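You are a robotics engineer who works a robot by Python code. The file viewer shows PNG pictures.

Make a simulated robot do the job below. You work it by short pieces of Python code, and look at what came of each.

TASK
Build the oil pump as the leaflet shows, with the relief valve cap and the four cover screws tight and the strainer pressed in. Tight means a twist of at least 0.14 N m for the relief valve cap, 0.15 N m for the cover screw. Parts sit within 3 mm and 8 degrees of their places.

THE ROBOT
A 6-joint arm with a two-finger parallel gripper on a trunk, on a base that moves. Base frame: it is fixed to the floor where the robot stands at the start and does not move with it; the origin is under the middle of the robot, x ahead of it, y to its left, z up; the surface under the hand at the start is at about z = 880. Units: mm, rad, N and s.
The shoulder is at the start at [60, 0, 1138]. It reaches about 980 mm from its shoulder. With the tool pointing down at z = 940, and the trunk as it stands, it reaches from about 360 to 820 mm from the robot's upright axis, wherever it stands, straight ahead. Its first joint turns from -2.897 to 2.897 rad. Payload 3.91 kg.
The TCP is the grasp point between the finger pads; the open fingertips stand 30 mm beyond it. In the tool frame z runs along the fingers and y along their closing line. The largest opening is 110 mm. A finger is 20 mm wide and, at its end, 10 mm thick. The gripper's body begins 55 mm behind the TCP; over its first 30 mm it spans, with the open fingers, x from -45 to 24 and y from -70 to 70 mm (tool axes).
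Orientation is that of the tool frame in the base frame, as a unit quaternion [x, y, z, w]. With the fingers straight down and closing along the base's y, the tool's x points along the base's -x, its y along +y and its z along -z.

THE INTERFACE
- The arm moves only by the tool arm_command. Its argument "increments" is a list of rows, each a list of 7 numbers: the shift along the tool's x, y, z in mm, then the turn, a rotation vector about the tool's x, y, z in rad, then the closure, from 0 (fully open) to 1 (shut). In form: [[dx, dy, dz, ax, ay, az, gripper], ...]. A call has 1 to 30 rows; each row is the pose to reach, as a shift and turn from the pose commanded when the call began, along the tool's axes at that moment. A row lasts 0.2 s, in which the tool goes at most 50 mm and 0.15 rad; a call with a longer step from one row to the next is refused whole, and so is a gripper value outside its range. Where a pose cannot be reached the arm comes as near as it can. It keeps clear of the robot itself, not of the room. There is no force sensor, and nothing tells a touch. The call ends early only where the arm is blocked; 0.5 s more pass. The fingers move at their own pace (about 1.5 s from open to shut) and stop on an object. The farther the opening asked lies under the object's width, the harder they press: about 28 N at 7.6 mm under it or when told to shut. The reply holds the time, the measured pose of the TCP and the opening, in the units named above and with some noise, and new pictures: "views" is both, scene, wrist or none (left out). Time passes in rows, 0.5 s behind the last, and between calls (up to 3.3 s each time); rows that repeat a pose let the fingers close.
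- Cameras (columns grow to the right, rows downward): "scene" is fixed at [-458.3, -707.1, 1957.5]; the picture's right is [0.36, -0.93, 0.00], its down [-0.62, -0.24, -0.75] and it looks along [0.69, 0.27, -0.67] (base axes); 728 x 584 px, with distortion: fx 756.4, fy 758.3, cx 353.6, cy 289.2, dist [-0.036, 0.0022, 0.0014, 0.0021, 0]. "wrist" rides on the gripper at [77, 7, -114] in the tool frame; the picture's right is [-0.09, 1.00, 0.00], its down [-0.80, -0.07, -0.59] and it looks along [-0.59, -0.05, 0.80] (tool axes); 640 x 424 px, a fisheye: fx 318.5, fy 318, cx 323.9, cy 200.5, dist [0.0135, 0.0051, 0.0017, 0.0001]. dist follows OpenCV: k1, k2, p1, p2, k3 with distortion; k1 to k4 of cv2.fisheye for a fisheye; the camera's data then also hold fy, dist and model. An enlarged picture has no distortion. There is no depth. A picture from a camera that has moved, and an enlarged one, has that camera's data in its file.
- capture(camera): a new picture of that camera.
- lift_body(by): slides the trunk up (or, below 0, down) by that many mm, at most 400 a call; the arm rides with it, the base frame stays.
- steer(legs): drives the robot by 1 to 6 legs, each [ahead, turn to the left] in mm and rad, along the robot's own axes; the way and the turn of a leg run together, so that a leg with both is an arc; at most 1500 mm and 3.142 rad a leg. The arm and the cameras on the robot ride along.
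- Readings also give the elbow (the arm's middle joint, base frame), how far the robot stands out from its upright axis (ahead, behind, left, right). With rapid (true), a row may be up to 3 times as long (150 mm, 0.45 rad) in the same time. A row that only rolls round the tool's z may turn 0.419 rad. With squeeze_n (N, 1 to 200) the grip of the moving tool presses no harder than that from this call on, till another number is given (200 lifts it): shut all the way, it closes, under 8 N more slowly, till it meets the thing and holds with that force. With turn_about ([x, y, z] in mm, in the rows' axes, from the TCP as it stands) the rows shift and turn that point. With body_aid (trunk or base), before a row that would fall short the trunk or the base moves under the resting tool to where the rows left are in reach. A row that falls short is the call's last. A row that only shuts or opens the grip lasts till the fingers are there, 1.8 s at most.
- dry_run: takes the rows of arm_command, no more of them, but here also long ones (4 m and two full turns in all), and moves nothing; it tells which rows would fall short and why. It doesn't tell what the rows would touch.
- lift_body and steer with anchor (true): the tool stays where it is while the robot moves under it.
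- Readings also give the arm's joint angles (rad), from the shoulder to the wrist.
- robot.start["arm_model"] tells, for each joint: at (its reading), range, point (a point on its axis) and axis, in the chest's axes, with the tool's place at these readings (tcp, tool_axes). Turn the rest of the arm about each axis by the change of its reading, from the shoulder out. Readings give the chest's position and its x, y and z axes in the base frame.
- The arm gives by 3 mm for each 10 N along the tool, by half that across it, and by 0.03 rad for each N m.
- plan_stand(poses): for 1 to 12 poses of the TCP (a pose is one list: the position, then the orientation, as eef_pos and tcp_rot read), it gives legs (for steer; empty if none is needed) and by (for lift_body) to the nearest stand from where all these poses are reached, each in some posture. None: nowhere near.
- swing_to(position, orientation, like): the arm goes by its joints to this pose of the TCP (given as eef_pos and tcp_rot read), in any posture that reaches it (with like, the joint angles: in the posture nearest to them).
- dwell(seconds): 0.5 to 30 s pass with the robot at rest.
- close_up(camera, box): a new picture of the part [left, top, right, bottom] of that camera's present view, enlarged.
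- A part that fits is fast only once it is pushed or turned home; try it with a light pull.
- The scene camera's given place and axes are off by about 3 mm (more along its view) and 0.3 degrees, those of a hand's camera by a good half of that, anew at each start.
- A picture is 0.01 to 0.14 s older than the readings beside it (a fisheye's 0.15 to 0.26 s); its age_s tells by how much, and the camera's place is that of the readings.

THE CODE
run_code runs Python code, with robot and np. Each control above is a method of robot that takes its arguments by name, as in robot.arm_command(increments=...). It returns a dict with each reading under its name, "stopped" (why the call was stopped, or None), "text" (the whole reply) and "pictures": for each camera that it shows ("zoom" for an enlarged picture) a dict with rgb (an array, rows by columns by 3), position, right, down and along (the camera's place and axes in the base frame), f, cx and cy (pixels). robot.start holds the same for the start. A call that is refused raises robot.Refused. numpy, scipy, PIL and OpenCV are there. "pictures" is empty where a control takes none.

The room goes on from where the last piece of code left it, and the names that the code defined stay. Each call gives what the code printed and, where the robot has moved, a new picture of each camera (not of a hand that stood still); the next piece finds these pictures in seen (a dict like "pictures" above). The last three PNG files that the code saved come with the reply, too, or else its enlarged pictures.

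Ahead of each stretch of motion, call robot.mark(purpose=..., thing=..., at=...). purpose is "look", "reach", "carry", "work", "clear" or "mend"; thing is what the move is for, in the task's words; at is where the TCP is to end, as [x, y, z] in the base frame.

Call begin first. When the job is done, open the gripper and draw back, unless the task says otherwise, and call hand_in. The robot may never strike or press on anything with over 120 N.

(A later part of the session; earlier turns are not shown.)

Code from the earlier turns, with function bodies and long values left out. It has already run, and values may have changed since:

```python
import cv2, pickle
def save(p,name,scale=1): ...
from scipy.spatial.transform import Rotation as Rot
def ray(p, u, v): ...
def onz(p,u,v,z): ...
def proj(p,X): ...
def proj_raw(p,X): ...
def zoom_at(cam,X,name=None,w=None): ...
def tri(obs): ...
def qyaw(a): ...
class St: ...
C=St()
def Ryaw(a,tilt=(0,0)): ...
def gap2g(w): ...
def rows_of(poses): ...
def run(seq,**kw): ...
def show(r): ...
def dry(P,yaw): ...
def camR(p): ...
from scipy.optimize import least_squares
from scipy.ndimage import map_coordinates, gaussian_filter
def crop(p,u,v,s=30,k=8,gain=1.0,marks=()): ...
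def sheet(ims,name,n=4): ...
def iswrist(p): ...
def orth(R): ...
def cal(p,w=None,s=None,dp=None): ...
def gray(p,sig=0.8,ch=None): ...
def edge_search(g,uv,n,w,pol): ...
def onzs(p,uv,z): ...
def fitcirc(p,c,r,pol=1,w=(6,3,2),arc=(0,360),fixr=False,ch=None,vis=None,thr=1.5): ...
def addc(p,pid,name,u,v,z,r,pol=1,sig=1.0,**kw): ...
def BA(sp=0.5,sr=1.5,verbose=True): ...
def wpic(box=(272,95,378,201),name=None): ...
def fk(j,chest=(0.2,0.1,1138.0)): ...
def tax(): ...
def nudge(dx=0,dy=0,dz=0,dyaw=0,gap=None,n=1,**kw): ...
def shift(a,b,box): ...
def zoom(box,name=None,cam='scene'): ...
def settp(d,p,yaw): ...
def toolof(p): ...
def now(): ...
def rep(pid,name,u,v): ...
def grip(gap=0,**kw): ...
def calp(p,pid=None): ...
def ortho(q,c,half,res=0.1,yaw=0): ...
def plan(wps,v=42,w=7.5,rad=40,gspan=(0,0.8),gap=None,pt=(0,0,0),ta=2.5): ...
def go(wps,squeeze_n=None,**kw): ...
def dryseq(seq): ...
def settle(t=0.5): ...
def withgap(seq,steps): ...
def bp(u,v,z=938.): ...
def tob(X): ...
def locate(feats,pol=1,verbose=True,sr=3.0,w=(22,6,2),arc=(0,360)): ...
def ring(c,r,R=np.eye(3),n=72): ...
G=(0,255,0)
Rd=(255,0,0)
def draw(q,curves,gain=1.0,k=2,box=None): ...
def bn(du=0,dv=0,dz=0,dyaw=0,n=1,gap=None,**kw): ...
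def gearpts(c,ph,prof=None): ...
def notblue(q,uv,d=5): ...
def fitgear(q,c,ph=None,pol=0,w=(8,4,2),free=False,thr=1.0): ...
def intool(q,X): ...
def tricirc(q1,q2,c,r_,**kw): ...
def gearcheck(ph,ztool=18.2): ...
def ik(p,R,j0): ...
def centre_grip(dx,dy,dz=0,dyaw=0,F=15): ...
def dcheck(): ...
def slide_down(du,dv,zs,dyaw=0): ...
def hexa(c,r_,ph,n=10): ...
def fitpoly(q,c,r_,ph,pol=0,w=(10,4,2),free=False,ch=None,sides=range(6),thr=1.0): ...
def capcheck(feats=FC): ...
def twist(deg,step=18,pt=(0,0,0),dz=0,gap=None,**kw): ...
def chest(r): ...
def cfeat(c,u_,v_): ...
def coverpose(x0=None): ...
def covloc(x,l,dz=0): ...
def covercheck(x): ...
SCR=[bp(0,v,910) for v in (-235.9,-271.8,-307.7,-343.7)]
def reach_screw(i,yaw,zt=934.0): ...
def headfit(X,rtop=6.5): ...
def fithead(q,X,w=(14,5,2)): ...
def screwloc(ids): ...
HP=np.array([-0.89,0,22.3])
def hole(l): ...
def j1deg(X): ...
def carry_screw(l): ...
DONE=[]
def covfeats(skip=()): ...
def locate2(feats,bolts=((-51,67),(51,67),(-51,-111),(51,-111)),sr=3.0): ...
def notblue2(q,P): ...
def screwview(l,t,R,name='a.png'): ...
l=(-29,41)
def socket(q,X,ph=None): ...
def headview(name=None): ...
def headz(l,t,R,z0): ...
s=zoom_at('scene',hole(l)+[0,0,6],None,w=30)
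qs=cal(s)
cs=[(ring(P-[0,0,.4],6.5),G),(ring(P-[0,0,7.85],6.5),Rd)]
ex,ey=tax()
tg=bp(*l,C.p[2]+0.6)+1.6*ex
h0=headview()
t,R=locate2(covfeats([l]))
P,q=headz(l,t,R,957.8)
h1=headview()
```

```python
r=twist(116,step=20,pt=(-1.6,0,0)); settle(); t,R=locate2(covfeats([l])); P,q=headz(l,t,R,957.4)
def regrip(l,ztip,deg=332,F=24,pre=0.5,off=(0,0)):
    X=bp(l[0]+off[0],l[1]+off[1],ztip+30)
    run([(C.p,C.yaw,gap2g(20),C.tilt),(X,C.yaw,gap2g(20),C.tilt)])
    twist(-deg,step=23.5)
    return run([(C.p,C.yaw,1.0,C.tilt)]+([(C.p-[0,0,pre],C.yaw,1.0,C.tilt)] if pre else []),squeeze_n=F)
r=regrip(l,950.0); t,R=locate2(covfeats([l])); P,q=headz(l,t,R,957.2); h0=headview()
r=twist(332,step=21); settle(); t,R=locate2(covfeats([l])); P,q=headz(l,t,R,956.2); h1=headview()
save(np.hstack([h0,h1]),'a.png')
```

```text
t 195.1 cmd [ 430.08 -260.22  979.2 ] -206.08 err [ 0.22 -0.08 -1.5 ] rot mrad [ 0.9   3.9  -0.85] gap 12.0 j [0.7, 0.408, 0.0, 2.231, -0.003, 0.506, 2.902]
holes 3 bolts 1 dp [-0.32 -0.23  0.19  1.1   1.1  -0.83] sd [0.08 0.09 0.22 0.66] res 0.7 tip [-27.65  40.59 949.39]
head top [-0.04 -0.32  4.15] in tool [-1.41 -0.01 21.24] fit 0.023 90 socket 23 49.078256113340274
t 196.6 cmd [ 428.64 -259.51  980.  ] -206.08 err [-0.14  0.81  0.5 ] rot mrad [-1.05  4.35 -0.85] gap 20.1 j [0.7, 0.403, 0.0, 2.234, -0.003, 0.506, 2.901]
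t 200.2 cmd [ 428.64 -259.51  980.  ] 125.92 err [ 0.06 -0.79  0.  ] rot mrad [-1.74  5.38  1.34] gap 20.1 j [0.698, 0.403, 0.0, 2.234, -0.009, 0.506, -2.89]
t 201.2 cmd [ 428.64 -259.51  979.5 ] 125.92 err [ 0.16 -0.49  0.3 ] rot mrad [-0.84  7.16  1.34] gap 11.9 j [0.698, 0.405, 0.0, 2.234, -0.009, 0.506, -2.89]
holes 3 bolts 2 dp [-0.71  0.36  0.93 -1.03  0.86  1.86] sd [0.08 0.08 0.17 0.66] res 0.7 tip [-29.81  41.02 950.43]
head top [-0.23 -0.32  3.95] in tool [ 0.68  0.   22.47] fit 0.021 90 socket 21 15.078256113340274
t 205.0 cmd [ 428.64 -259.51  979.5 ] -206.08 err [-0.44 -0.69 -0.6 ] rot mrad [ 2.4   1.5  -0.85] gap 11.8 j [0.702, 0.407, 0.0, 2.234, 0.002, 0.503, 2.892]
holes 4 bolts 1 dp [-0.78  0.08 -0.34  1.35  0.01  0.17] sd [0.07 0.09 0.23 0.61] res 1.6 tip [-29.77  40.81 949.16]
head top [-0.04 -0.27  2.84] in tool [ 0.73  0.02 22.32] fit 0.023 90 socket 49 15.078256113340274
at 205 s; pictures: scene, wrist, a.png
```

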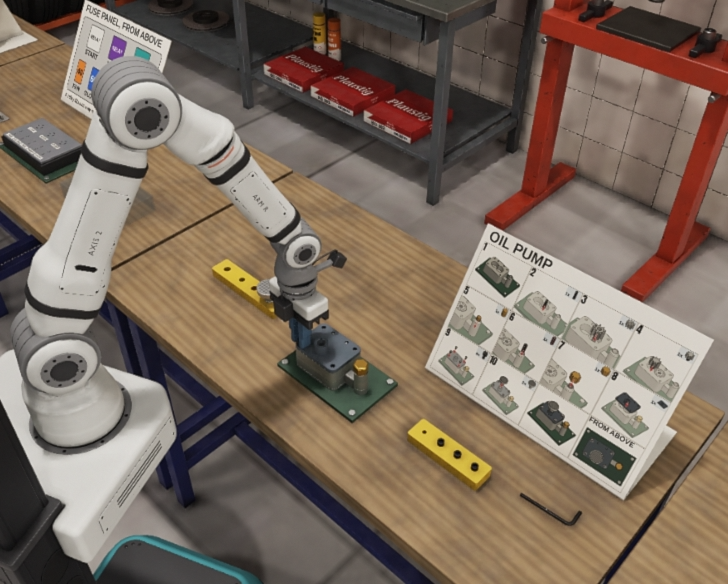

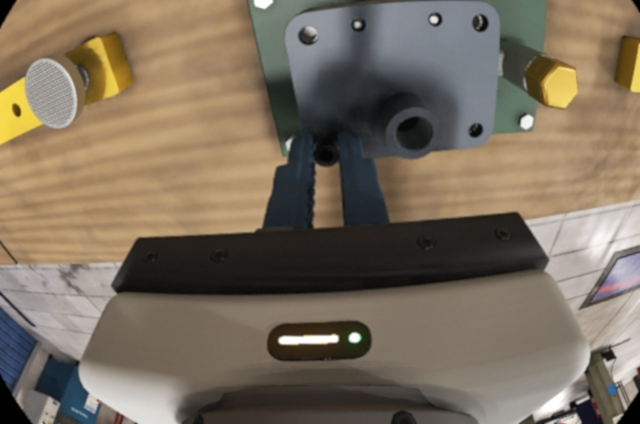

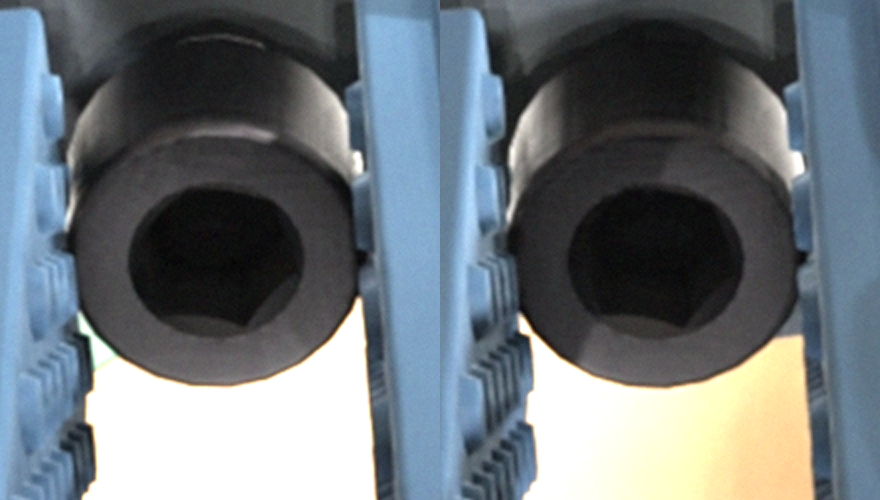

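```python
def regrip(l,ztip,deg=332,F=24,pre=0.5,bias=(0,0,0)):
    X=bp(l[0],l[1]-0.2,ztip+30)-np.array(bias)
    run([(C.p,C.yaw,gap2g(20),C.tilt),(X,C.yaw,gap2g(20),C.tilt)])
    twist(-deg,step=23.5)
    return run([(C.p,C.yaw,1.0,C.tilt)]+([(C.p-[0,0,pre],C.yaw,1.0,C.tilt)] if pre else []),squeeze_n=F)
def look(l,z0):
    t,R=locate2(covfeats([l])); P,q=headz(l,t,R,z0); return P,(socket(q,P)-C.yaw)%60,intool(q,P)
bias=np.array([-0.6,0.1,0.3]); hv_=[]
for zt in (949.4,948.3):
    r=regrip(l,zt,bias=bias); a=look(l,zt+7.4); hv_.append(headview())
    r=twist(332,step=21); settle(); b=look(l,zt+6.3); hv_.append(headview())
    if abs((a[1]-b[1]+30)%60-30)>5: print('slip'); break
save(np.hstack(hv_),'a.png')
```

```text
t 206.6 cmd [ 429.16 -259.8   979.1 ] -206.08 err [ 0.74 -1.5   0.3 ] rot mrad [ 2.4   1.5  -0.85] gap 20.2 j [0.7, 0.408, 0.0, 2.231, 0.002, 0.508, 2.894]
t 210.2 cmd [ 429.16 -259.8   979.1 ] 125.92 err [ 0.94 -0.8   0.5 ] rot mrad [0.95 6.26 3.13] gap 20.2 j [0.698, 0.407, 0.0, 2.231, -0.005, 0.508, -2.896]
t 211.5 cmd [ 429.16 -259.8   978.6 ] 125.92 err [ 0.14 -2.8   1.1 ] rot mrad [0.95 6.26 3.13] gap 12.3 j [0.7, 0.408, 0.0, 2.229, -0.005, 0.51, -2.897]
holes 3 bolts 2 dp [-0.21 -0.77  1.37 -0.26  0.82  2.75] sd [0.08 0.08 0.17 0.67] res 0.9 tip [-28.32  40.14 949.97]
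head top [-0.22 -0.31  2.66] in tool [-1.06 -0.   23.31] fit 0.023 89 socket 49 43.078256113340274
t 215.3 cmd [ 429.16 -259.8   978.6 ] -206.08 err [ 0.04 -0.6  -0.2 ] rot mrad [1.35 5.85 1.1 ] gap 12.2 j [0.7, 0.41, 0.0, 2.231, -0.002, 0.506, 2.897]
holes 4 bolts 1 dp [-0.15 -0.23  0.23  1.31  1.18 -1.25] sd [0.07 0.09 0.23 0.63] res 1.5 tip [-28.51  40.7  948.83]
head top [-0.04 -0.27  1.72] in tool [-0.54 -0.01 23.11] fit 0.019 86 socket 23 49.078256113340274
slip
at 216 s; pictures: scene, wrist, a.png
```

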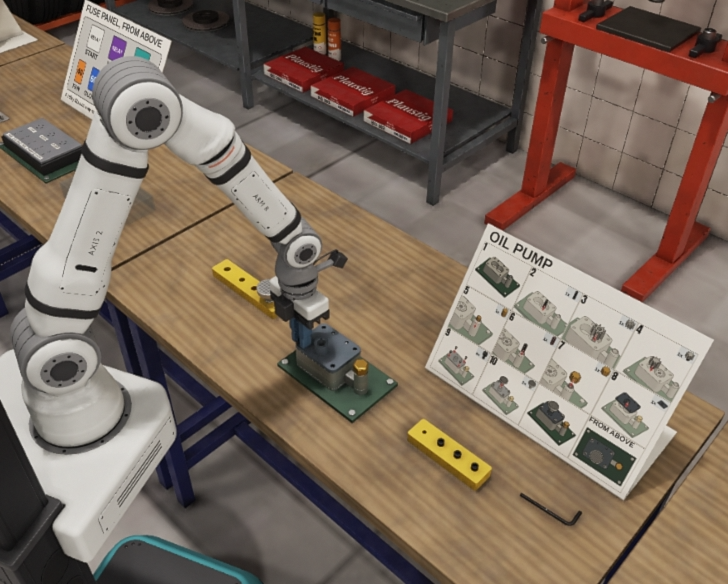

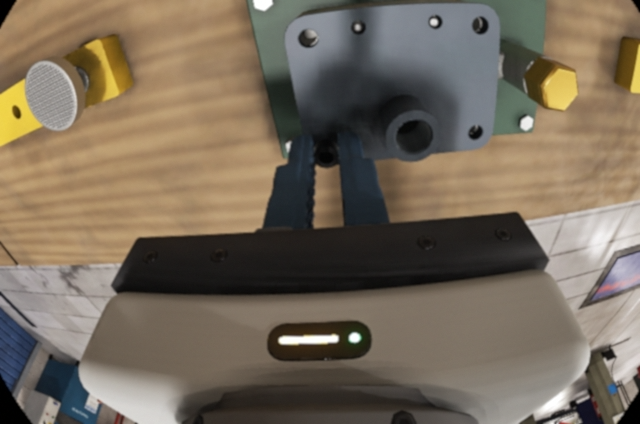

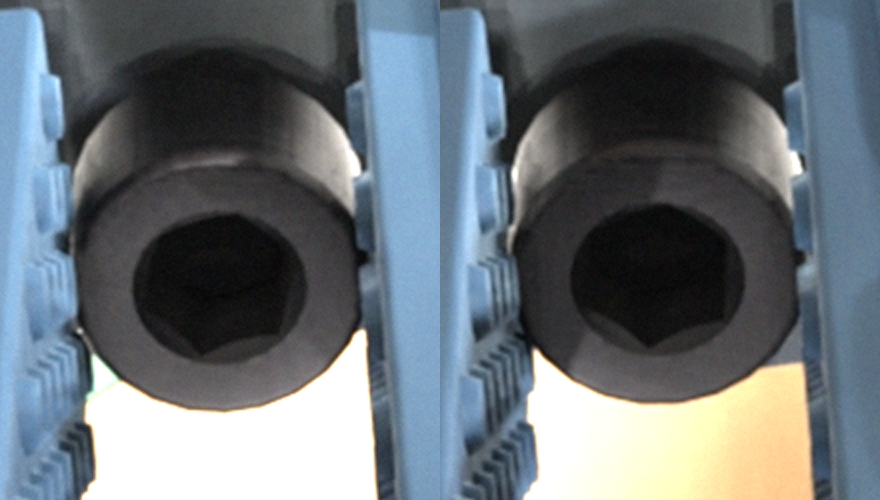

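```python
def regrip2(dz,deg=332,F=24,pre=0.0,d=(0,0)):
    run([(C.p,C.yaw,gap2g(20),C.tilt),(C.p+[d[0],d[1],dz],C.yaw,gap2g(20),C.tilt)] if abs(dz)+np.abs(d).sum()>0.05 else [(C.p,C.yaw,gap2g(20),C.tilt)])
    twist(-deg,step=23.5)
    return run([(C.p,C.yaw,1.0,C.tilt)]+([(C.p-[0,0,pre],C.yaw,1.0,C.tilt)] if pre else []),squeeze_n=F)
hv_=[]
r=regrip2(-1.0,d=(-0.2,0.2)); a=look(l,955.7); hv_.append(headview())
r=twist(332,step=21); settle(); b=look(l,954.6); hv_.append(headview())
save(np.hstack(hv_),'a.png')
```

```text
t 216.7 cmd [ 428.96 -259.6   977.6 ] -206.08 err [ 0.64 -1.1   0.6 ] rot mrad [ 2.85  3.45 -2.79] gap 19.9 j [0.7, 0.412, 0.0, 2.229, -0.002, 0.506, 2.899]
t 220.3 cmd [ 428.96 -259.6   977.6 ] 125.92 err [ 0.54 -0.1   0.2 ] rot mrad [-1.78  0.91  5.82] gap 19.9 j [0.698, 0.41, 0.0, 2.236, -0.009, 0.496, -2.896]
t 221.1 cmd [ 428.96 -259.6   977.6 ] 125.92 err [ 0.24 -0.1   0.1 ] rot mrad [-3.56  1.82  1.34] gap 12.0 j [0.698, 0.41, 0.0, 2.236, -0.009, 0.496, -2.887]
holes 3 bolts 2 dp [-0.57 -0.19  0.24 -2.82 -0.64 -1.02] sd [0.08 0.08 0.17 0.66] res 0.9 tip [-29.07  40.58 947.84]
head top [-0.24 -0.33  1.59] in tool [-0.17  0.02 22.25] fit 0.019 87 socket 23 17.078256113340274
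t 224.9 cmd [ 428.96 -259.6   977.6 ] -206.08 err [-0.16 -0.2  -2.  ] rot mrad [-4.35 -1.05  1.1 ] gap 12.0 j [0.698, 0.41, 0.0, 2.239, -0.009, 0.489, 2.906]
holes 3 bolts 1 dp [-0.41 -0.19 -0.45 -1.52 -1.37 -0.24] sd [0.08 0.09 0.22 0.64] res 0.6 tip [-28.92  40.68 947.15]
head top [-0.04 -0.32  0.88] in tool [-0.11  0.02 22.27] fit 0.016 86 socket 50 16.078256113340274
at 225 s; pictures: scene, wrist, a.png
```

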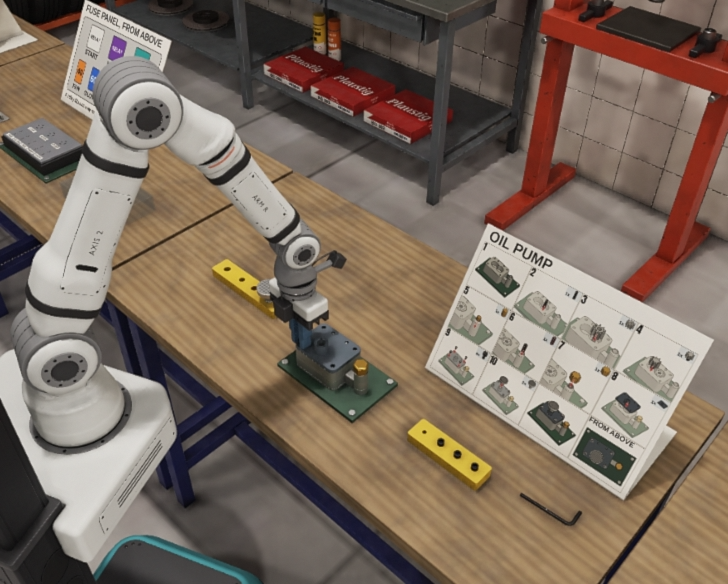

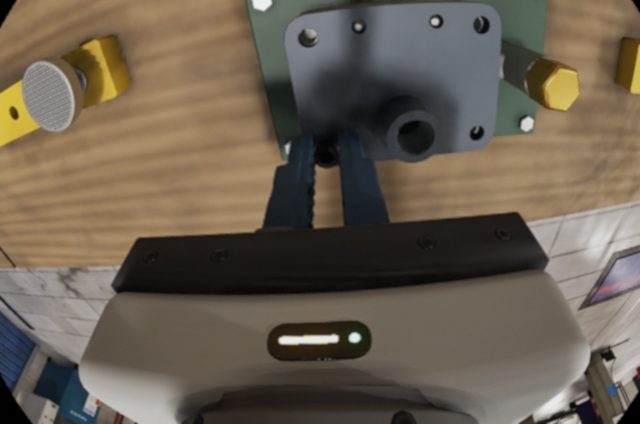

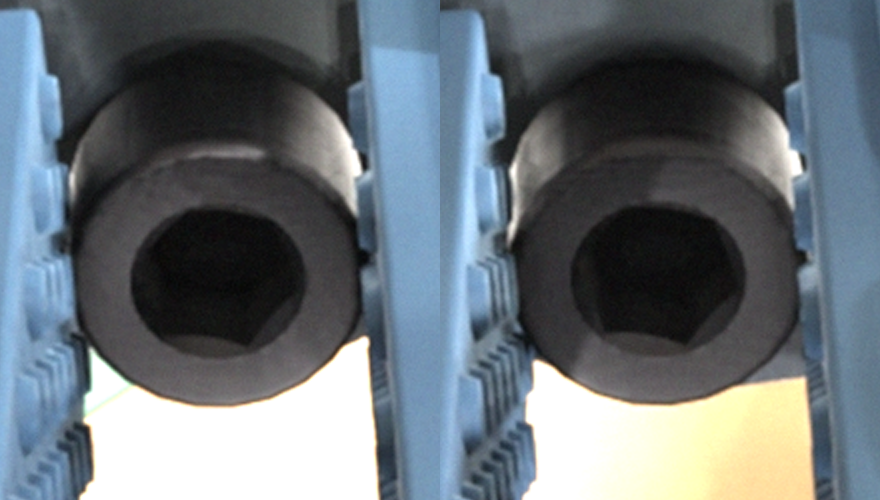

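```python
r=regrip2(-0.6,deg=300,F=200); a=look(l,954.7); hv_=[headview()]; tot=0
def slip(a,b): return (b[1]-a[1])%60
for seg in (130,45,45,40,40):
    r=twist(seg,step=16); settle(); tot+=seg; b=look(l,954.2); print('turned',tot,'slip',slip(a,b))
    if 8<slip(a,b)<55: break
hv_.append(headview()); save(np.hstack(hv_),'a.png')
```

```text
t 226.3 cmd [ 428.96 -259.6   977.  ] -206.08 err [-0.76  0.1  -0.3 ] rot mrad [ 2.85  3.45 -0.85] gap 20.1 j [0.7, 0.412, 0.0, 2.234, 0.0, 0.499, 2.897]
t 229.5 cmd [ 428.96 -259.6   977.  ] 93.92 err [1.14 0.7  0.9 ] rot mrad [4.19 1.56 6.54] gap 20.1 j [0.702, 0.412, 0.0, 2.232, 0.002, 0.501, -2.347]
t 230.9 cmd [ 428.96 -259.6   977.  ] 93.92 err [0.94 0.8  0.7 ] rot mrad [4.1  4.39 6.54] gap 11.6 j [0.7, 0.412, 0.0, 2.232, -0.002, 0.503, -2.342]
holes 1 bolts 0 dp [-0.37  0.24 -0.04  0.03  0.05  0.02] sd [0.51 0.51 1.34 2.98] res 0.0 tip [-29.11  41.13 946.96]
head top [-0.05 -0.02 -0.04] in tool [ 0.16  0.02 22.99] fit 0.022 75 socket 48 14.078256113340274
t 233.4 cmd [ 428.96 -259.6   977.  ] -36.08 err [1.24 0.7  0.5 ] rot mrad [-1.28  2.52  1.36] gap 11.7 j [0.698, 0.412, 0.0, 2.234, -0.007, 0.497, -0.063]
holes 1 bolts 3 dp [-0.54 -0.15  0.7   1.95  0.45 -0.08] sd [0.15 0.25 0.22 1.37] res 1.3 tip [-29.15  40.75 947.7 ]
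head top [-0.14 -0.44 -0.08] in tool [-0.04 -0.18 23.78] fit 0.051 86 socket 41 17.078256113340274
turned 130 slip 3.0
t 235.1 cmd [ 428.96 -259.6   977.  ] -81.08 err [1.04 0.2  0.9 ] rot mrad [-1.74  4.12 -2.82] gap 11.7 j [0.7, 0.412, 0.0, 2.232, -0.009, 0.501, 0.726]
holes 2 bolts 2 dp [-0.84 -0.38  0.83  0.51 -2.72 -3.78] sd [0.19 0.26 0.29 2.08] res 1.8 tip [-29.23  40.41 947.83]
head top [-0.34 -0.18 -0.13] in tool [ 0.41  0.13 23.96] fit 0.023 73 socket 31 52.078256113340274
turned 175 slip 38.0
at 236 s; pictures: scene, wrist, a.png
```

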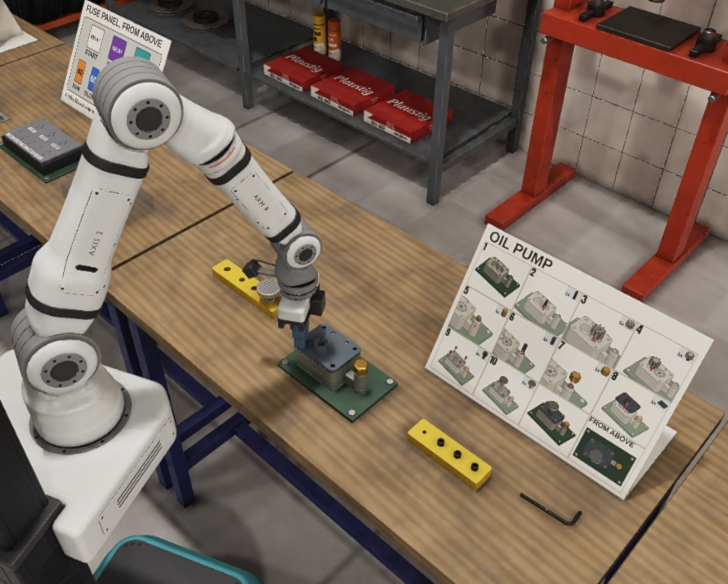

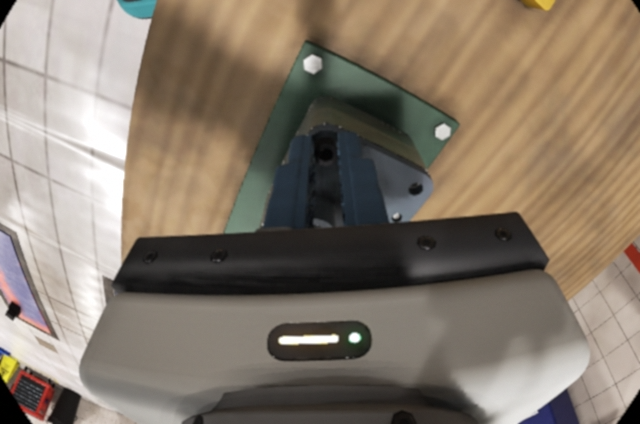

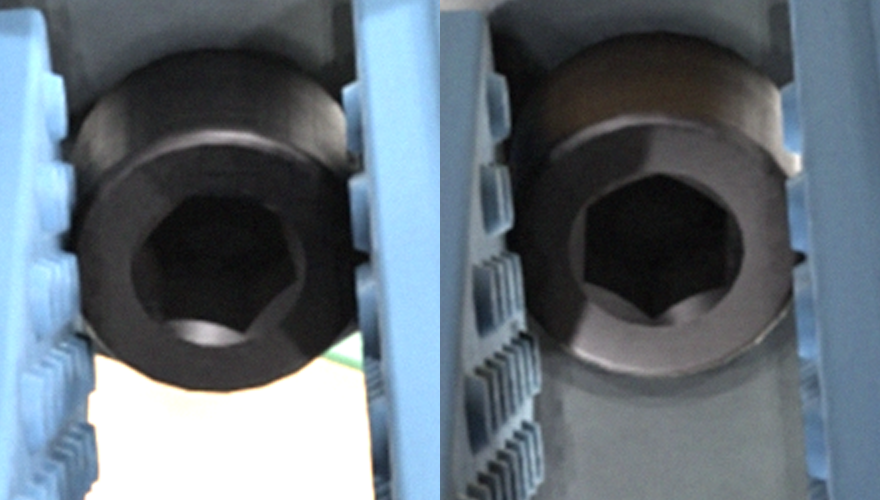

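```python
t0,R0_=locate2(covfeats([l])); dp0=C.dp.copy(); P0,q0=headz(l,t0,R0_,954); h0=headview(); e0=np.array(C.r['eef_pos']); ex,ey=tax()
r=nudge(6.5,0,0,n=4); e1=np.array(r['eef_pos']); pA=wpic(); settle(); pB=wpic()
def locate3(guess):
    keep=C.p.copy(); C.p=keep+guess
    t,R=locate2(covfeats([l]),sr=15); C.dpg=C.dp.copy(); C.p=keep; return t,R
t1,R1=locate3(np.array(C.r['eef_pos'])-C.p)
print('TCP moved along x',(t1-t0)@ex,'eef',(e1-e0)@ex,'tilt mrad',Rot.from_matrix(R0_.T@R1).as_rotvec()*1000,'tip moved',(t1+R1@[0,0,27]-t0-R0_@[0,0,27])@ex)
save(np.hstack([h0,draw(pA,[],3.0,2,(220,250,440,500)),draw(pB,[],3.0,2,(220,250,440,500))]),'a.png')
```

```text
holes 2 bolts 2 dp [-0.84 -0.39  0.83  0.57 -2.69 -3.79] sd [0.19 0.26 0.29 2.08] res 1.7 tip [-29.22  40.41 947.83]
head top [-0.33 -0.17 -0.1 ] in tool [ 0.42  0.14 23.93] fit 0.028 79 socket 30 51.078256113340274
t 236.4 cmd [ 427.96 -253.18  977.  ] -81.08 err [ 1.94 -5.82  0.9 ] rot mrad [-11.5    1.94  -5.64] gap 11.7 j [0.693, 0.407, 0.0, 2.243, -0.024, 0.485, 0.749]
holes 0 bolts 2 dp [-0.67 -0.86  0.21 -7.36  3.75 -6.88] sd [0.8  0.97 0.98 3.3 ] res 0.1 tip [-28.51  40.81 948.11]
TCP moved along x 0.17021309173192664 eef 0.4106689634950399 tilt mrad [ 7.57 -6.86  3.09] tip moved -0.013784969620441647
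at 237 s; pictures: scene, wrist, a.png
```

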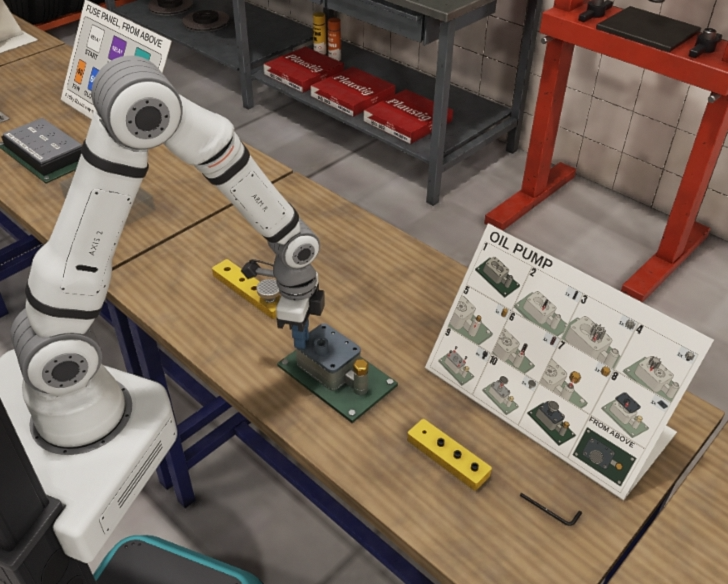

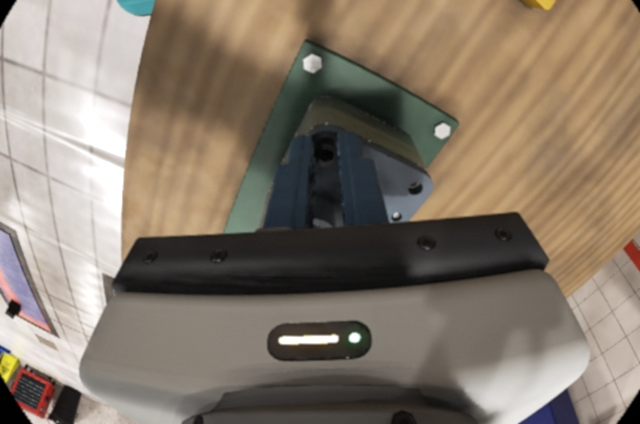

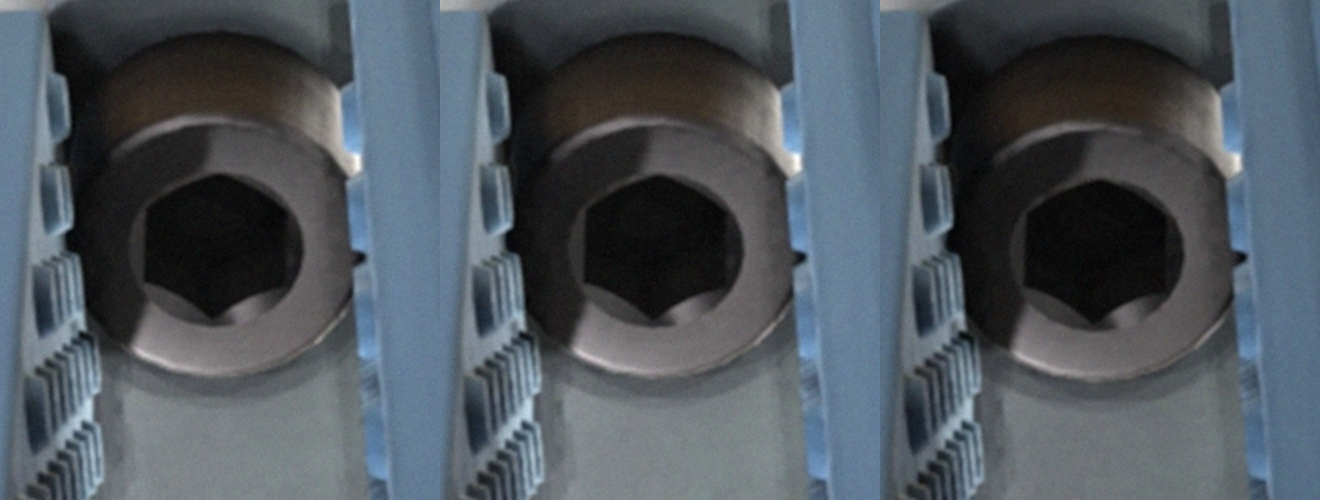

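```python
r=nudge(-6.2,0,0,n=3)
def yawpic():
    return [zoom(b,None,'wrist') for b in ([262,15,368,121],[390,80,496,186],[40,60,146,166],[500,20,606,126])]
def dyaw(A,B):
    """turn of the hand about the vertical between two picture sets, by dense matching (mrad, + = hand turned left from A to B)"""
    num=[]
    for a,b in zip(A,B):
        ga,gb=gray(a,1.5).astype(np.float32),gray(b,1.5).astype(np.float32)
        pts=cv2.goodFeaturesToTrack(ga,60,0.03,20); 
        if pts is None: continue
        p2,st,err=cv2.calcOpticalFlowPyrLK(np.clip(ga,0,255).astype(np.uint8),np.clip(gb,0,255).astype(np.uint8),pts,None,winSize=(31,31),maxLevel=3)
        q=cal(a); pts=pts[:,0]; p2=p2[:,0]; ok=(st[:,0]==1)&notblue(q,pts,20)
        for u,v in zip(pts[ok],p2[ok]):
            X=onz(q,*u,885); num.append((q,X,v))
    piv=bp(*l,950)
    def f(x): 
        Q=Rot.from_rotvec(x[3:]*1e-3).inv()
        return np.concatenate([proj(q,piv+Q.apply(X-piv-x[:3]))-v for q,X,v in num]+[x[:3]/0.3])
    o=least_squares(f,np.zeros(6),loss='soft_l1',f_scale=0.3); return o.x,len(num),np.median(np.abs(o.fun))
def steady(deg,n=4):
    rows=[[0,0,0,0,0,float(np.radians(deg*k/n)),C.g] for k in range(1,n+1)]
    r=robot.arm_command(increments=rows); C.yaw-=deg; C.R=Ryaw(C.yaw,C.tilt); C.r=r; return r
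r=steady(12); A=yawpic(); print(A[0]['age_s'],r['joint angles'][-1]); settle(1.5); B=yawpic(); print('gripped',dyaw(A,B),C.r['joint angles'][-1])
b=look(l,954); h1=headview()
r=grip(22); settle(); Bo=yawpic(); print('on release',dyaw(B,Bo))
r=steady(-12); A=yawpic(); print(A[0]['age_s']); settle(1.0); B=yawpic(); print('free',dyaw(A,B))
save(h1,'a.png')
```

```text
t 237.7 cmd [ 428.92 -259.3   977.  ] -81.08 err [0.98 0.3  0.9 ] rot mrad [-4.56  3.9  -5.64] gap 11.7 j [0.696, 0.41, 0.0, 2.236, -0.012, 0.496, 0.735]
0.158 0.944
gripped (array([ 0.18,  0.18,  0.19, -1.78,  1.76, -9.98]), 44, np.float64(0.7348648465181213)) 0.948
holes 2 bolts 2 dp [-0.77  0.29  0.76 -0.12 -2.23 -3.63] sd [0.16 0.26 0.28 1.94] res 1.1 tip [-29.58  41.29 947.76]
head top [-0.39 -0.11  0.04] in tool [-0.44  0.06 23.72] fit 0.035 65 socket 32 5.078256113340274
t 241.0 cmd [ 428.92 -259.3   977.  ] -93.08 err [1.68 0.7  0.2 ] rot mrad [-0.08 -2.83  2.82] gap 21.3 j [0.698, 0.41, 0.0, 2.236, 0.0, 0.492, 0.925]
on release (array([ 0.8 ,  0.28, -0.22,  3.29, -9.39,  8.71]), 46, np.float64(0.6373038901140262))
0.163
free (array([-1.13, -0.03, -0.52, -6.97, -4.12, 19.63]), 44, np.float64(1.572466614789846))
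at 244 s; pictures: scene, wrist, a.png
```

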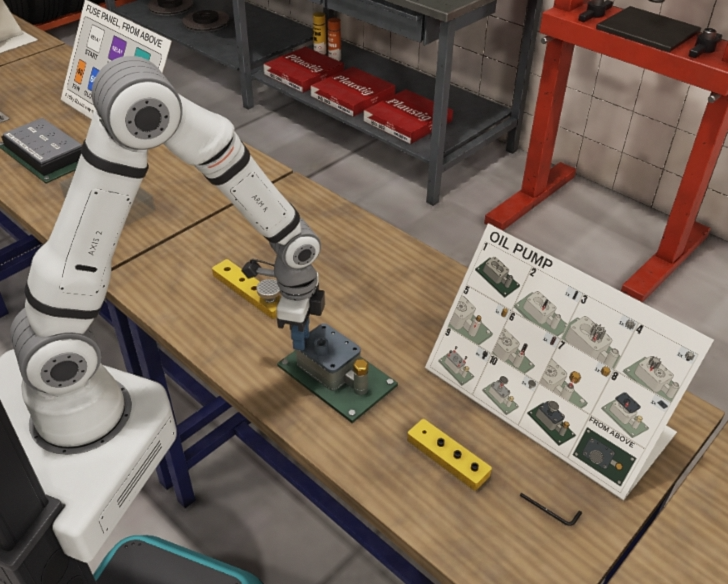

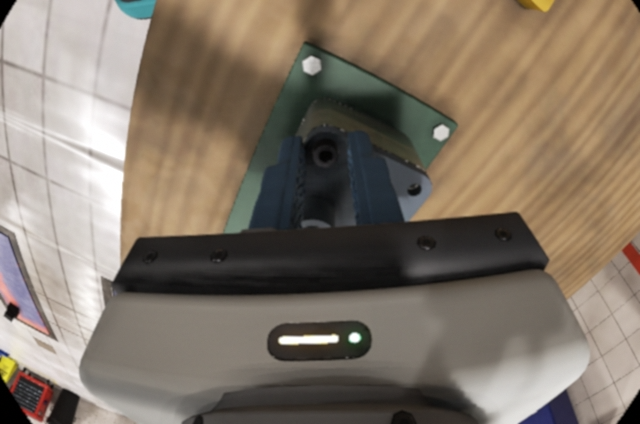

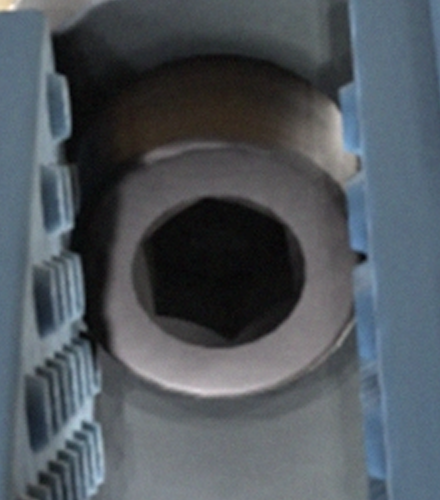

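```python
DONE.append(l); TAKEN=[0]; BHOLE={}
def screwloc(target):
    ob=[]
    for i in range(4):
        if i in TAKEN:
            p=zoom_at('wrist',BHOLE[i][0],None); q=cal(p)
            if not notblue2(q,ring(BHOLE[i][0],5.5,n=16)): continue
            c=fitcirc(q,BHOLE[i][0],BHOLE[i][1],pol=1,w=(24,6,2))
            if c[2]<0.08 and abs(c[1]-BHOLE[i][1])<0.25: ob.append((p,proj(q,c[0]),BHOLE[i][0]))
        else:
            p=zoom_at('wrist',SCR[i]-[0,0,4],None); q=cal(p); h=fithead(q,SCR[i],w=(24,6,2))
            if h[2]<0.08 and abs(h[1])<0.3: ob.append((p,proj(q,h[0]-[0,0,4]),SCR[i]-[0,0,4]))
    o=least_squares(lambda dp:np.concatenate([(proj(cal(p,dp=dp),X)-uv)/0.7 for p,uv,X in ob]+[dp[:3]/1.2,dp[3:]/3]),np.zeros(6),loss='soft_l1',f_scale=2); C.dp=o.x
    q=cal(wpic(),dp=o.x); h=fithead(q,SCR[target]); X=intool(q,h[0]); print('n',len(ob),'dp',o.x,'res',round(np.abs(o.fun[:-6]).max(),1),'head top in tool',X,h[1:]); return X
def newhole(i):
    z=zoom_at('scene',SCR[i],None,w=24); c=fitcirc(cal(z),SCR[i]-[0,0,8],4.2,pol=1); print('hole',i,tob(c[0]),c[1:]); BHOLE[i]=(c[0],c[1])
newhole(0)
r=reach_screw(1,5,zt=932.8); Xs=screwloc(1); save(draw(wpic(),[],1.5,1),'a.png')
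```

```text
hole 0 [  -0.06 -236.21  902.  ] (np.float64(3.9988855196366817), 0.027958444559428308, 90)
t 246.9 cmd [ 334.28 -559.5   932.8 ] 5.0 err [ 1.82  0.4  -1.1 ] rot mrad [-4.   -0.17  0.76] gap 24.4 j [1.203, 0.822, 0.0, 1.569, -0.002, 0.749, -1.29]
n 3 dp [ 0.34  0.63  0.18  0.16 -0.08  0.91] res 0.5 head top in tool [ 0.45 -0.62 22.98] (np.float64(-0.07), 0.024, 75)
at 247 s; pictures: scene, wrist, a.png
```

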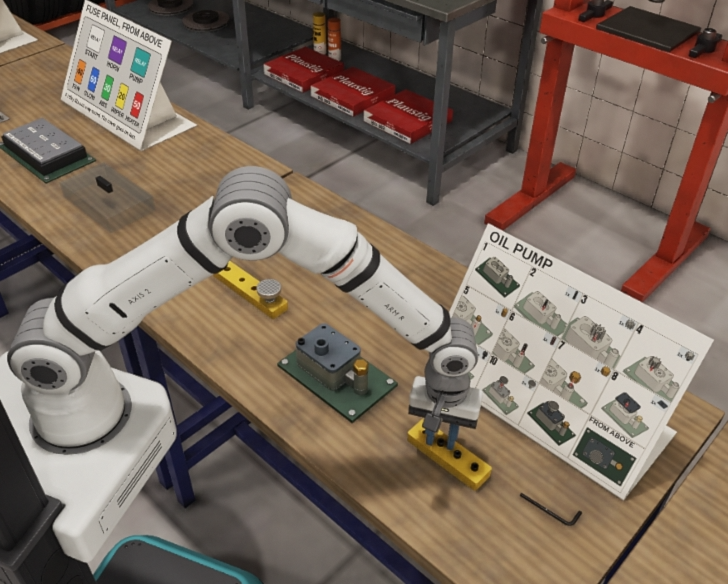

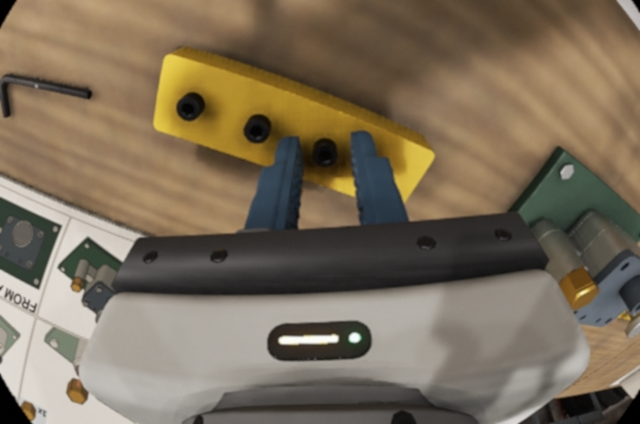

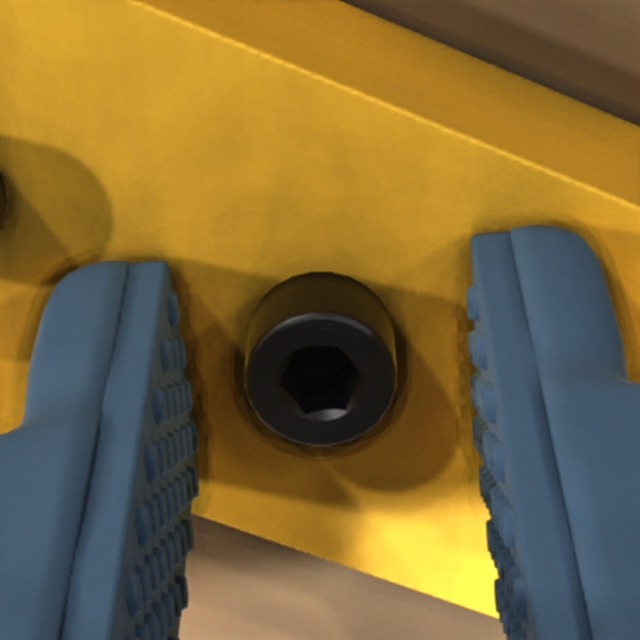

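```python
def pick_screw(i,Xs,k=0.55):
    global HP
    r=centre_grip(Xs[0]*k*0.6,Xs[1]*k,-(Xs[2]-22.45),F=12)
    assert 11.5<r['finger_gap']<13.5
    HP=screwloc(i); HP[1]=0
pick_screw(1,Xs)
l=(29,-41); carry_screw(l); TAKEN.append(1); t,R=locate2(covfeats([l])); e=screwview(l,t,R)
```

```text
t 249.1 cmd [ 334.17 -559.85  932.27] 5.0 err [ 0.93  0.15 -0.27] rot mrad [-4.08  1.82  0.76] gap 12.7 j [1.204, 0.826, 0.0, 1.564, -0.002, 0.752, -1.29]
n 4 dp [ 0.9   0.08  0.52 -3.19  0.42  0.97] res 6.1 head top in tool [ 0.69  0.01 22.79] (np.float64(-0.03), 0.02, 67)
t 252.9 cmd [ 450.   -357.1   991.09] 118.72 err [ 0.3  -1.9  -0.39] rot mrad [-2.42  3.76 -1.04] gap 12.6 j [0.824, 0.522, 0.0, 1.963, -0.005, 0.658, -2.89]
12.6
holes 2 bolts 3 dp [ 0.5  -0.54  0.72 -4.8   0.41 -2.28] sd [0.18 0.19 0.15 1.25] res 1.2 tip [ 29.17 -41.16 961.81]
screw tip [ 0.73 -0.65  2.72]
at 253 s; pictures: scene, wrist, a.png
```

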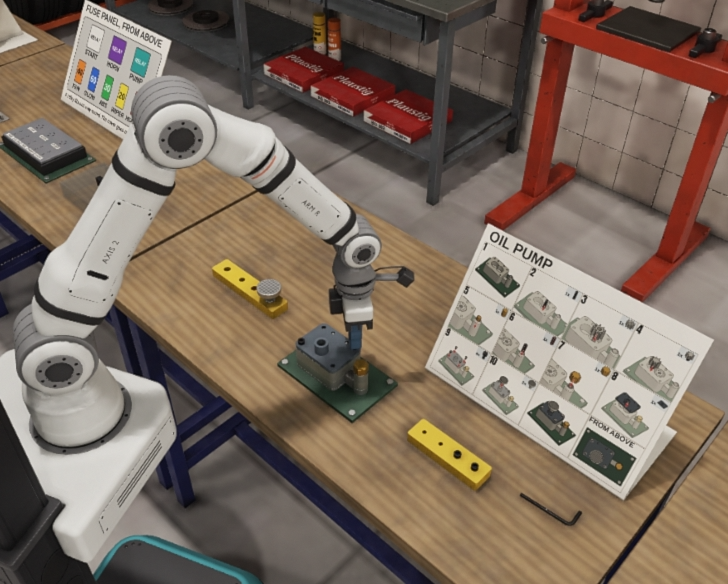

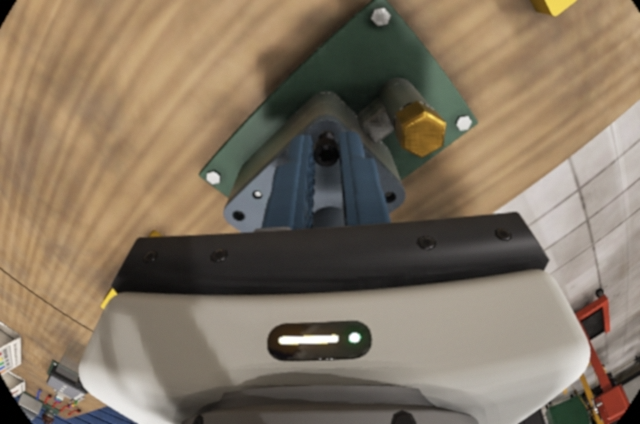

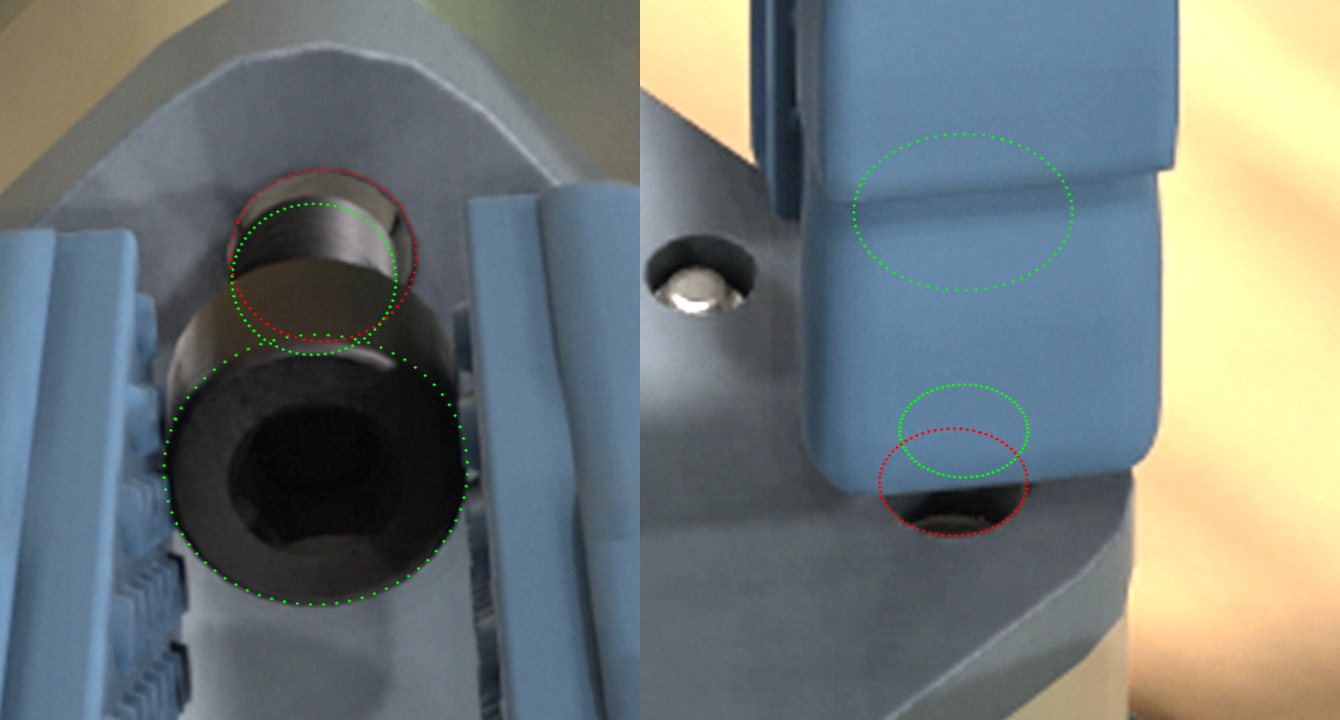

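```python
def set_screw(e,k=0.6,pre=1.7):
    D=e[2]+7.1+pre; zs=[0.6,1.8]+list(np.linspace(3.5,D,5))
    slide_down((-0.1-e[0])*k,(-0.3-e[1])*k,zs); settle(); t,R=locate2(covfeats([l])); return screwview(l,t,R)
e=set_screw(e)
```

```text
t 255.0 cmd [ 449.63 -356.71  979.57] 118.72 err [ 0.57 -0.99  1.23] rot mrad [-1.72  1.02 -1.04] gap 12.7 j [0.822, 0.536, 0.0, 1.974, -0.009, 0.628, -2.885]
holes 1 bolts 3 dp [ 0.01 -0.12  1.84 -2.78 -0.32 -2.28] sd [0.13 0.27 0.18 1.27] res 1.8 tip [ 28.06 -40.69 951.41]
screw tip [-0.38 -0.15 -7.68]
at 256 s; pictures: scene, wrist, a.png
```

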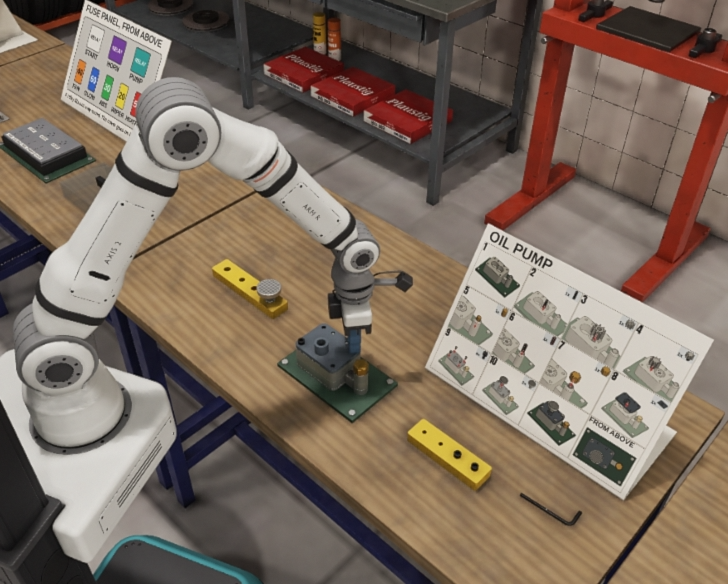

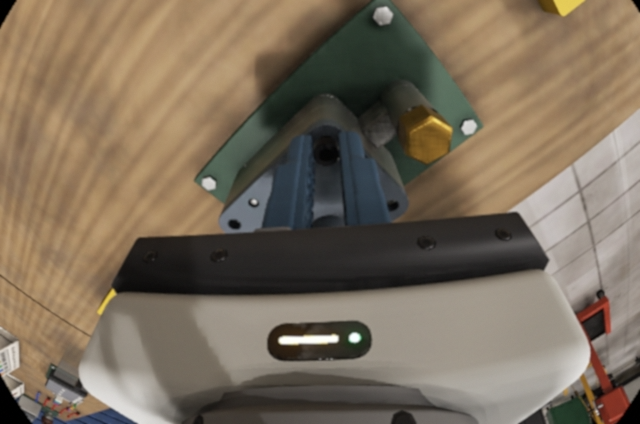

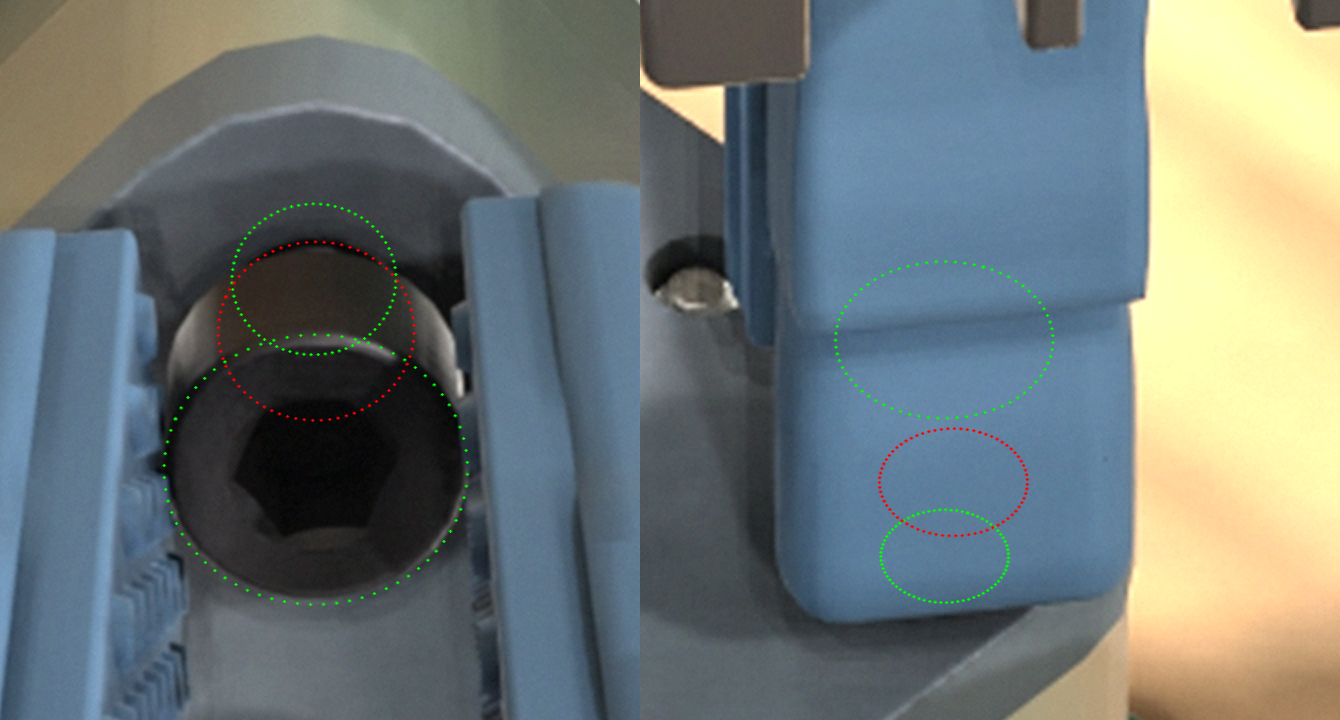

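```python
def rewind(X,deg,F):
    """open, wind back about the tool's axis while coming onto X, close"""
    d=C.R.inv().apply(np.array(X)-C.p); go_=gap2g(20); n=int(np.ceil((deg-7-11)/23.5))
    ang=np.r_[7,np.linspace(7,deg-11,n+1)[1:],deg]
    rows=[[0,0,0,0,0,0,go_]]+[[*map(float,d),0,0,float(-np.radians(a)),go_] for a in ang]+[[*map(float,d),0,0,float(-np.radians(deg)),1.0]]
    r=robot.arm_command(increments=rows,squeeze_n=F)
    C.p=np.array(X,float); C.yaw+=deg; C.R=Ryaw(C.yaw,C.tilt); C.g=1.0; C.r=r
    if r['stopped']: print('STOPPED',r['stopped'],r['text'])
    show(r); return r
def run_in(l,px):
    robot.mark(purpose='work',thing='cover screw',at=[float(x) for x in hole(l)+[0,0,31]])
    ims=[]; a=look(l,959); ims.append(headview())
    twist(333,step=21,pt=(px,0,0),squeeze_n=24); b=look(l,957.8); ims.append(headview()); tot=333-((b[1]-a[1]+15)%60-15); print('== total',tot)
    if b[0][2]>958.6: print('not drawn in?'); return tot,ims
    for k in (1,2,3):
        X=bp(l[0]-0.1,l[1]-0.3,951.3-1.15*k+30-0.3); X[:2]-=BIAS
        rewind(X,333,24); a=look(l,959-1.15*k); ims.append(headview())
        twist(333,step=21); b=look(l,957.85-1.15*k); ims.append(headview()); sl=(b[1]-a[1]+15)%60-15; tot+=333-sl; print('== total',tot,'slip',sl)
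        if abs(sl)>14: break
    return tot,ims
BIAS=np.array([0.0,-0.1])
tot,ims=run_in(l,0.9); save(np.hstack([i[::2,::2] for i in ims]),'a.png')
```

```text
holes 1 bolts 3 dp [ 0.01 -0.12  1.84 -2.77 -0.33 -2.28] sd [0.13 0.27 0.18 1.27] res 1.8 tip [ 28.06 -40.69 951.41]
head top [-0.19 -0.2   4.33] in tool [ 0.93 -0.06 23.08] fit 0.08 82 socket 31 32.27809964895022
t 259.3 cmd [ 449.31 -356.99  979.57] -214.28 err [ 0.19 -1.31  1.53] rot mrad [ 5.    2.64 -0.94] gap 12.2 j [0.826, 0.541, 0.0, 1.969, -0.003, 0.635, 2.918]
holes 2 bolts 1 dp [-0.31 -0.07  0.54  1.12 -3.16 30.18] sd [0.21 0.25 0.23 2.07] res 1.1 tip [ 27.59 -41.01 950.1 ]
head top [-0.06 -0.24  4.1 ] in tool [ 1.38 -0.02 22.  ] fit 0.058 79 socket 2 36.27809964895022
== total 329.0
t 264.3 cmd [ 450.19 -357.71  979.85] 118.72 err [ 2.21 -1.19  0.15] rot mrad [-5.16  3.06 -1.04] gap 11.8 j [0.824, 0.541, 0.0, 1.969, -0.01, 0.632, -2.887]
holes 1 bolts 3 dp [ 0.42 -0.24  0.89 -3.85  2.27 -0.46] sd [0.21 0.24 0.19 1.34] res 1.1 tip [ 29.32 -41.4  950.74]
head top [0.02 0.03 3.65] in tool [-0.48 -0.12 23.09] fit 0.06 83 socket 0 1.2780996489502172
t 268.6 cmd [ 450.19 -357.71  979.85] -214.28 err [ 1.91 -1.99 -0.75] rot mrad [5.59 4.56 5.39] gap 11.7 j [0.826, 0.545, 0.0, 1.965, -0.003, 0.637, 2.913]
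holes 1 bolts 2 dp [ 0.   -0.15 -0.47  0.27 -2.45  3.63] sd [0.18 0.3  0.23 1.57] res 0.8 tip [ 28.99 -41.31 949.38]
head top [-0.08 -0.29  2.96] in tool [-0.06 -0.02 22.42] fit 0.043 72 socket 28 2.278099648950217
== total 661.0 slip 1.0
t 273.5 cmd [ 450.19 -357.71  978.7 ] 118.72 err [0.41 0.21 2.9 ] rot mrad [1.02 1.72 1.7 ] gap 12.6 j [0.826, 0.539, 0.0, 1.969, 0.0, 0.637, -2.899]
holes 0 bolts 3 dp [0.31 0.26 2.82 0.16 0.74 0.8 ] sd [0.28 0.29 0.32 1.29] res 0.4 tip [ 29.02 -40.85 951.52]
head top [0.03 0.03 2.24] in tool [ 0.08  0.09 25.28] fit 0.036 69 socket 28 29.278099648950217
t 277.8 cmd [ 450.19 -357.71  978.7 ] -214.28 err [-0.69 -0.59  1.8 ] rot mrad [2.5  1.32 1.56] gap 12.5 j [0.827, 0.541, 0.0, 1.969, 0.0, 0.635, 2.909]
holes 2 bolts 2 dp [-0.38  0.19  1.85  0.43 -4.69  2.44] sd [0.17 0.24 0.23 1.48] res 1.1 tip [ 28.57 -41.11 950.55]
head top [-0.06 -0.22  1.67] in tool [ 0.4   0.01 24.88] fit 0.049 79 socket 56 30.278099648950217
== total 993.0 slip 1.0
t 282.8 cmd [ 450.19 -357.71  977.55] 118.72 err [-0.09  1.51  1.85] rot mrad [-2.04 -3.44  3.42] gap 11.5 j [0.826, 0.541, 0.0, 1.974, 0.002, 0.623, -2.904]
holes 1 bolts 3 dp [-0.27  0.2   1.6  -0.94 -5.78  4.44] sd [0.15 0.25 0.19 1.42] res 1.4 tip [ 28.7  -41.09 949.15]
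head top [-0.18 -0.19  1.19] in tool [ 0.18 -0.02 23.96] fit 0.056 60 socket 59 0.2780996489502172
t 286.6 cmd [ 450.19 -357.71  977.55] -214.28 err [-0.49 -0.99  0.95] rot mrad [-0.73  4.41 -0.35] gap 11.5 j [0.826, 0.546, 0.0, 1.969, -0.005, 0.63, 2.918]
holes 1 bolts 1 dp [-0.35 -0.1   0.57  1.45 -3.15 35.47] sd [0.22 0.32 0.29 2.7 ] res 1.0 tip [ 28.65 -41.36 948.12]
head top [-0.11 -0.43  0.47] in tool [ 0.27  0.01 23.65] fit 0.034 75 socket 26 0.2780996489502172
== total 1326.0 slip 0.0
at 287 s; pictures: scene, wrist, a.png
```

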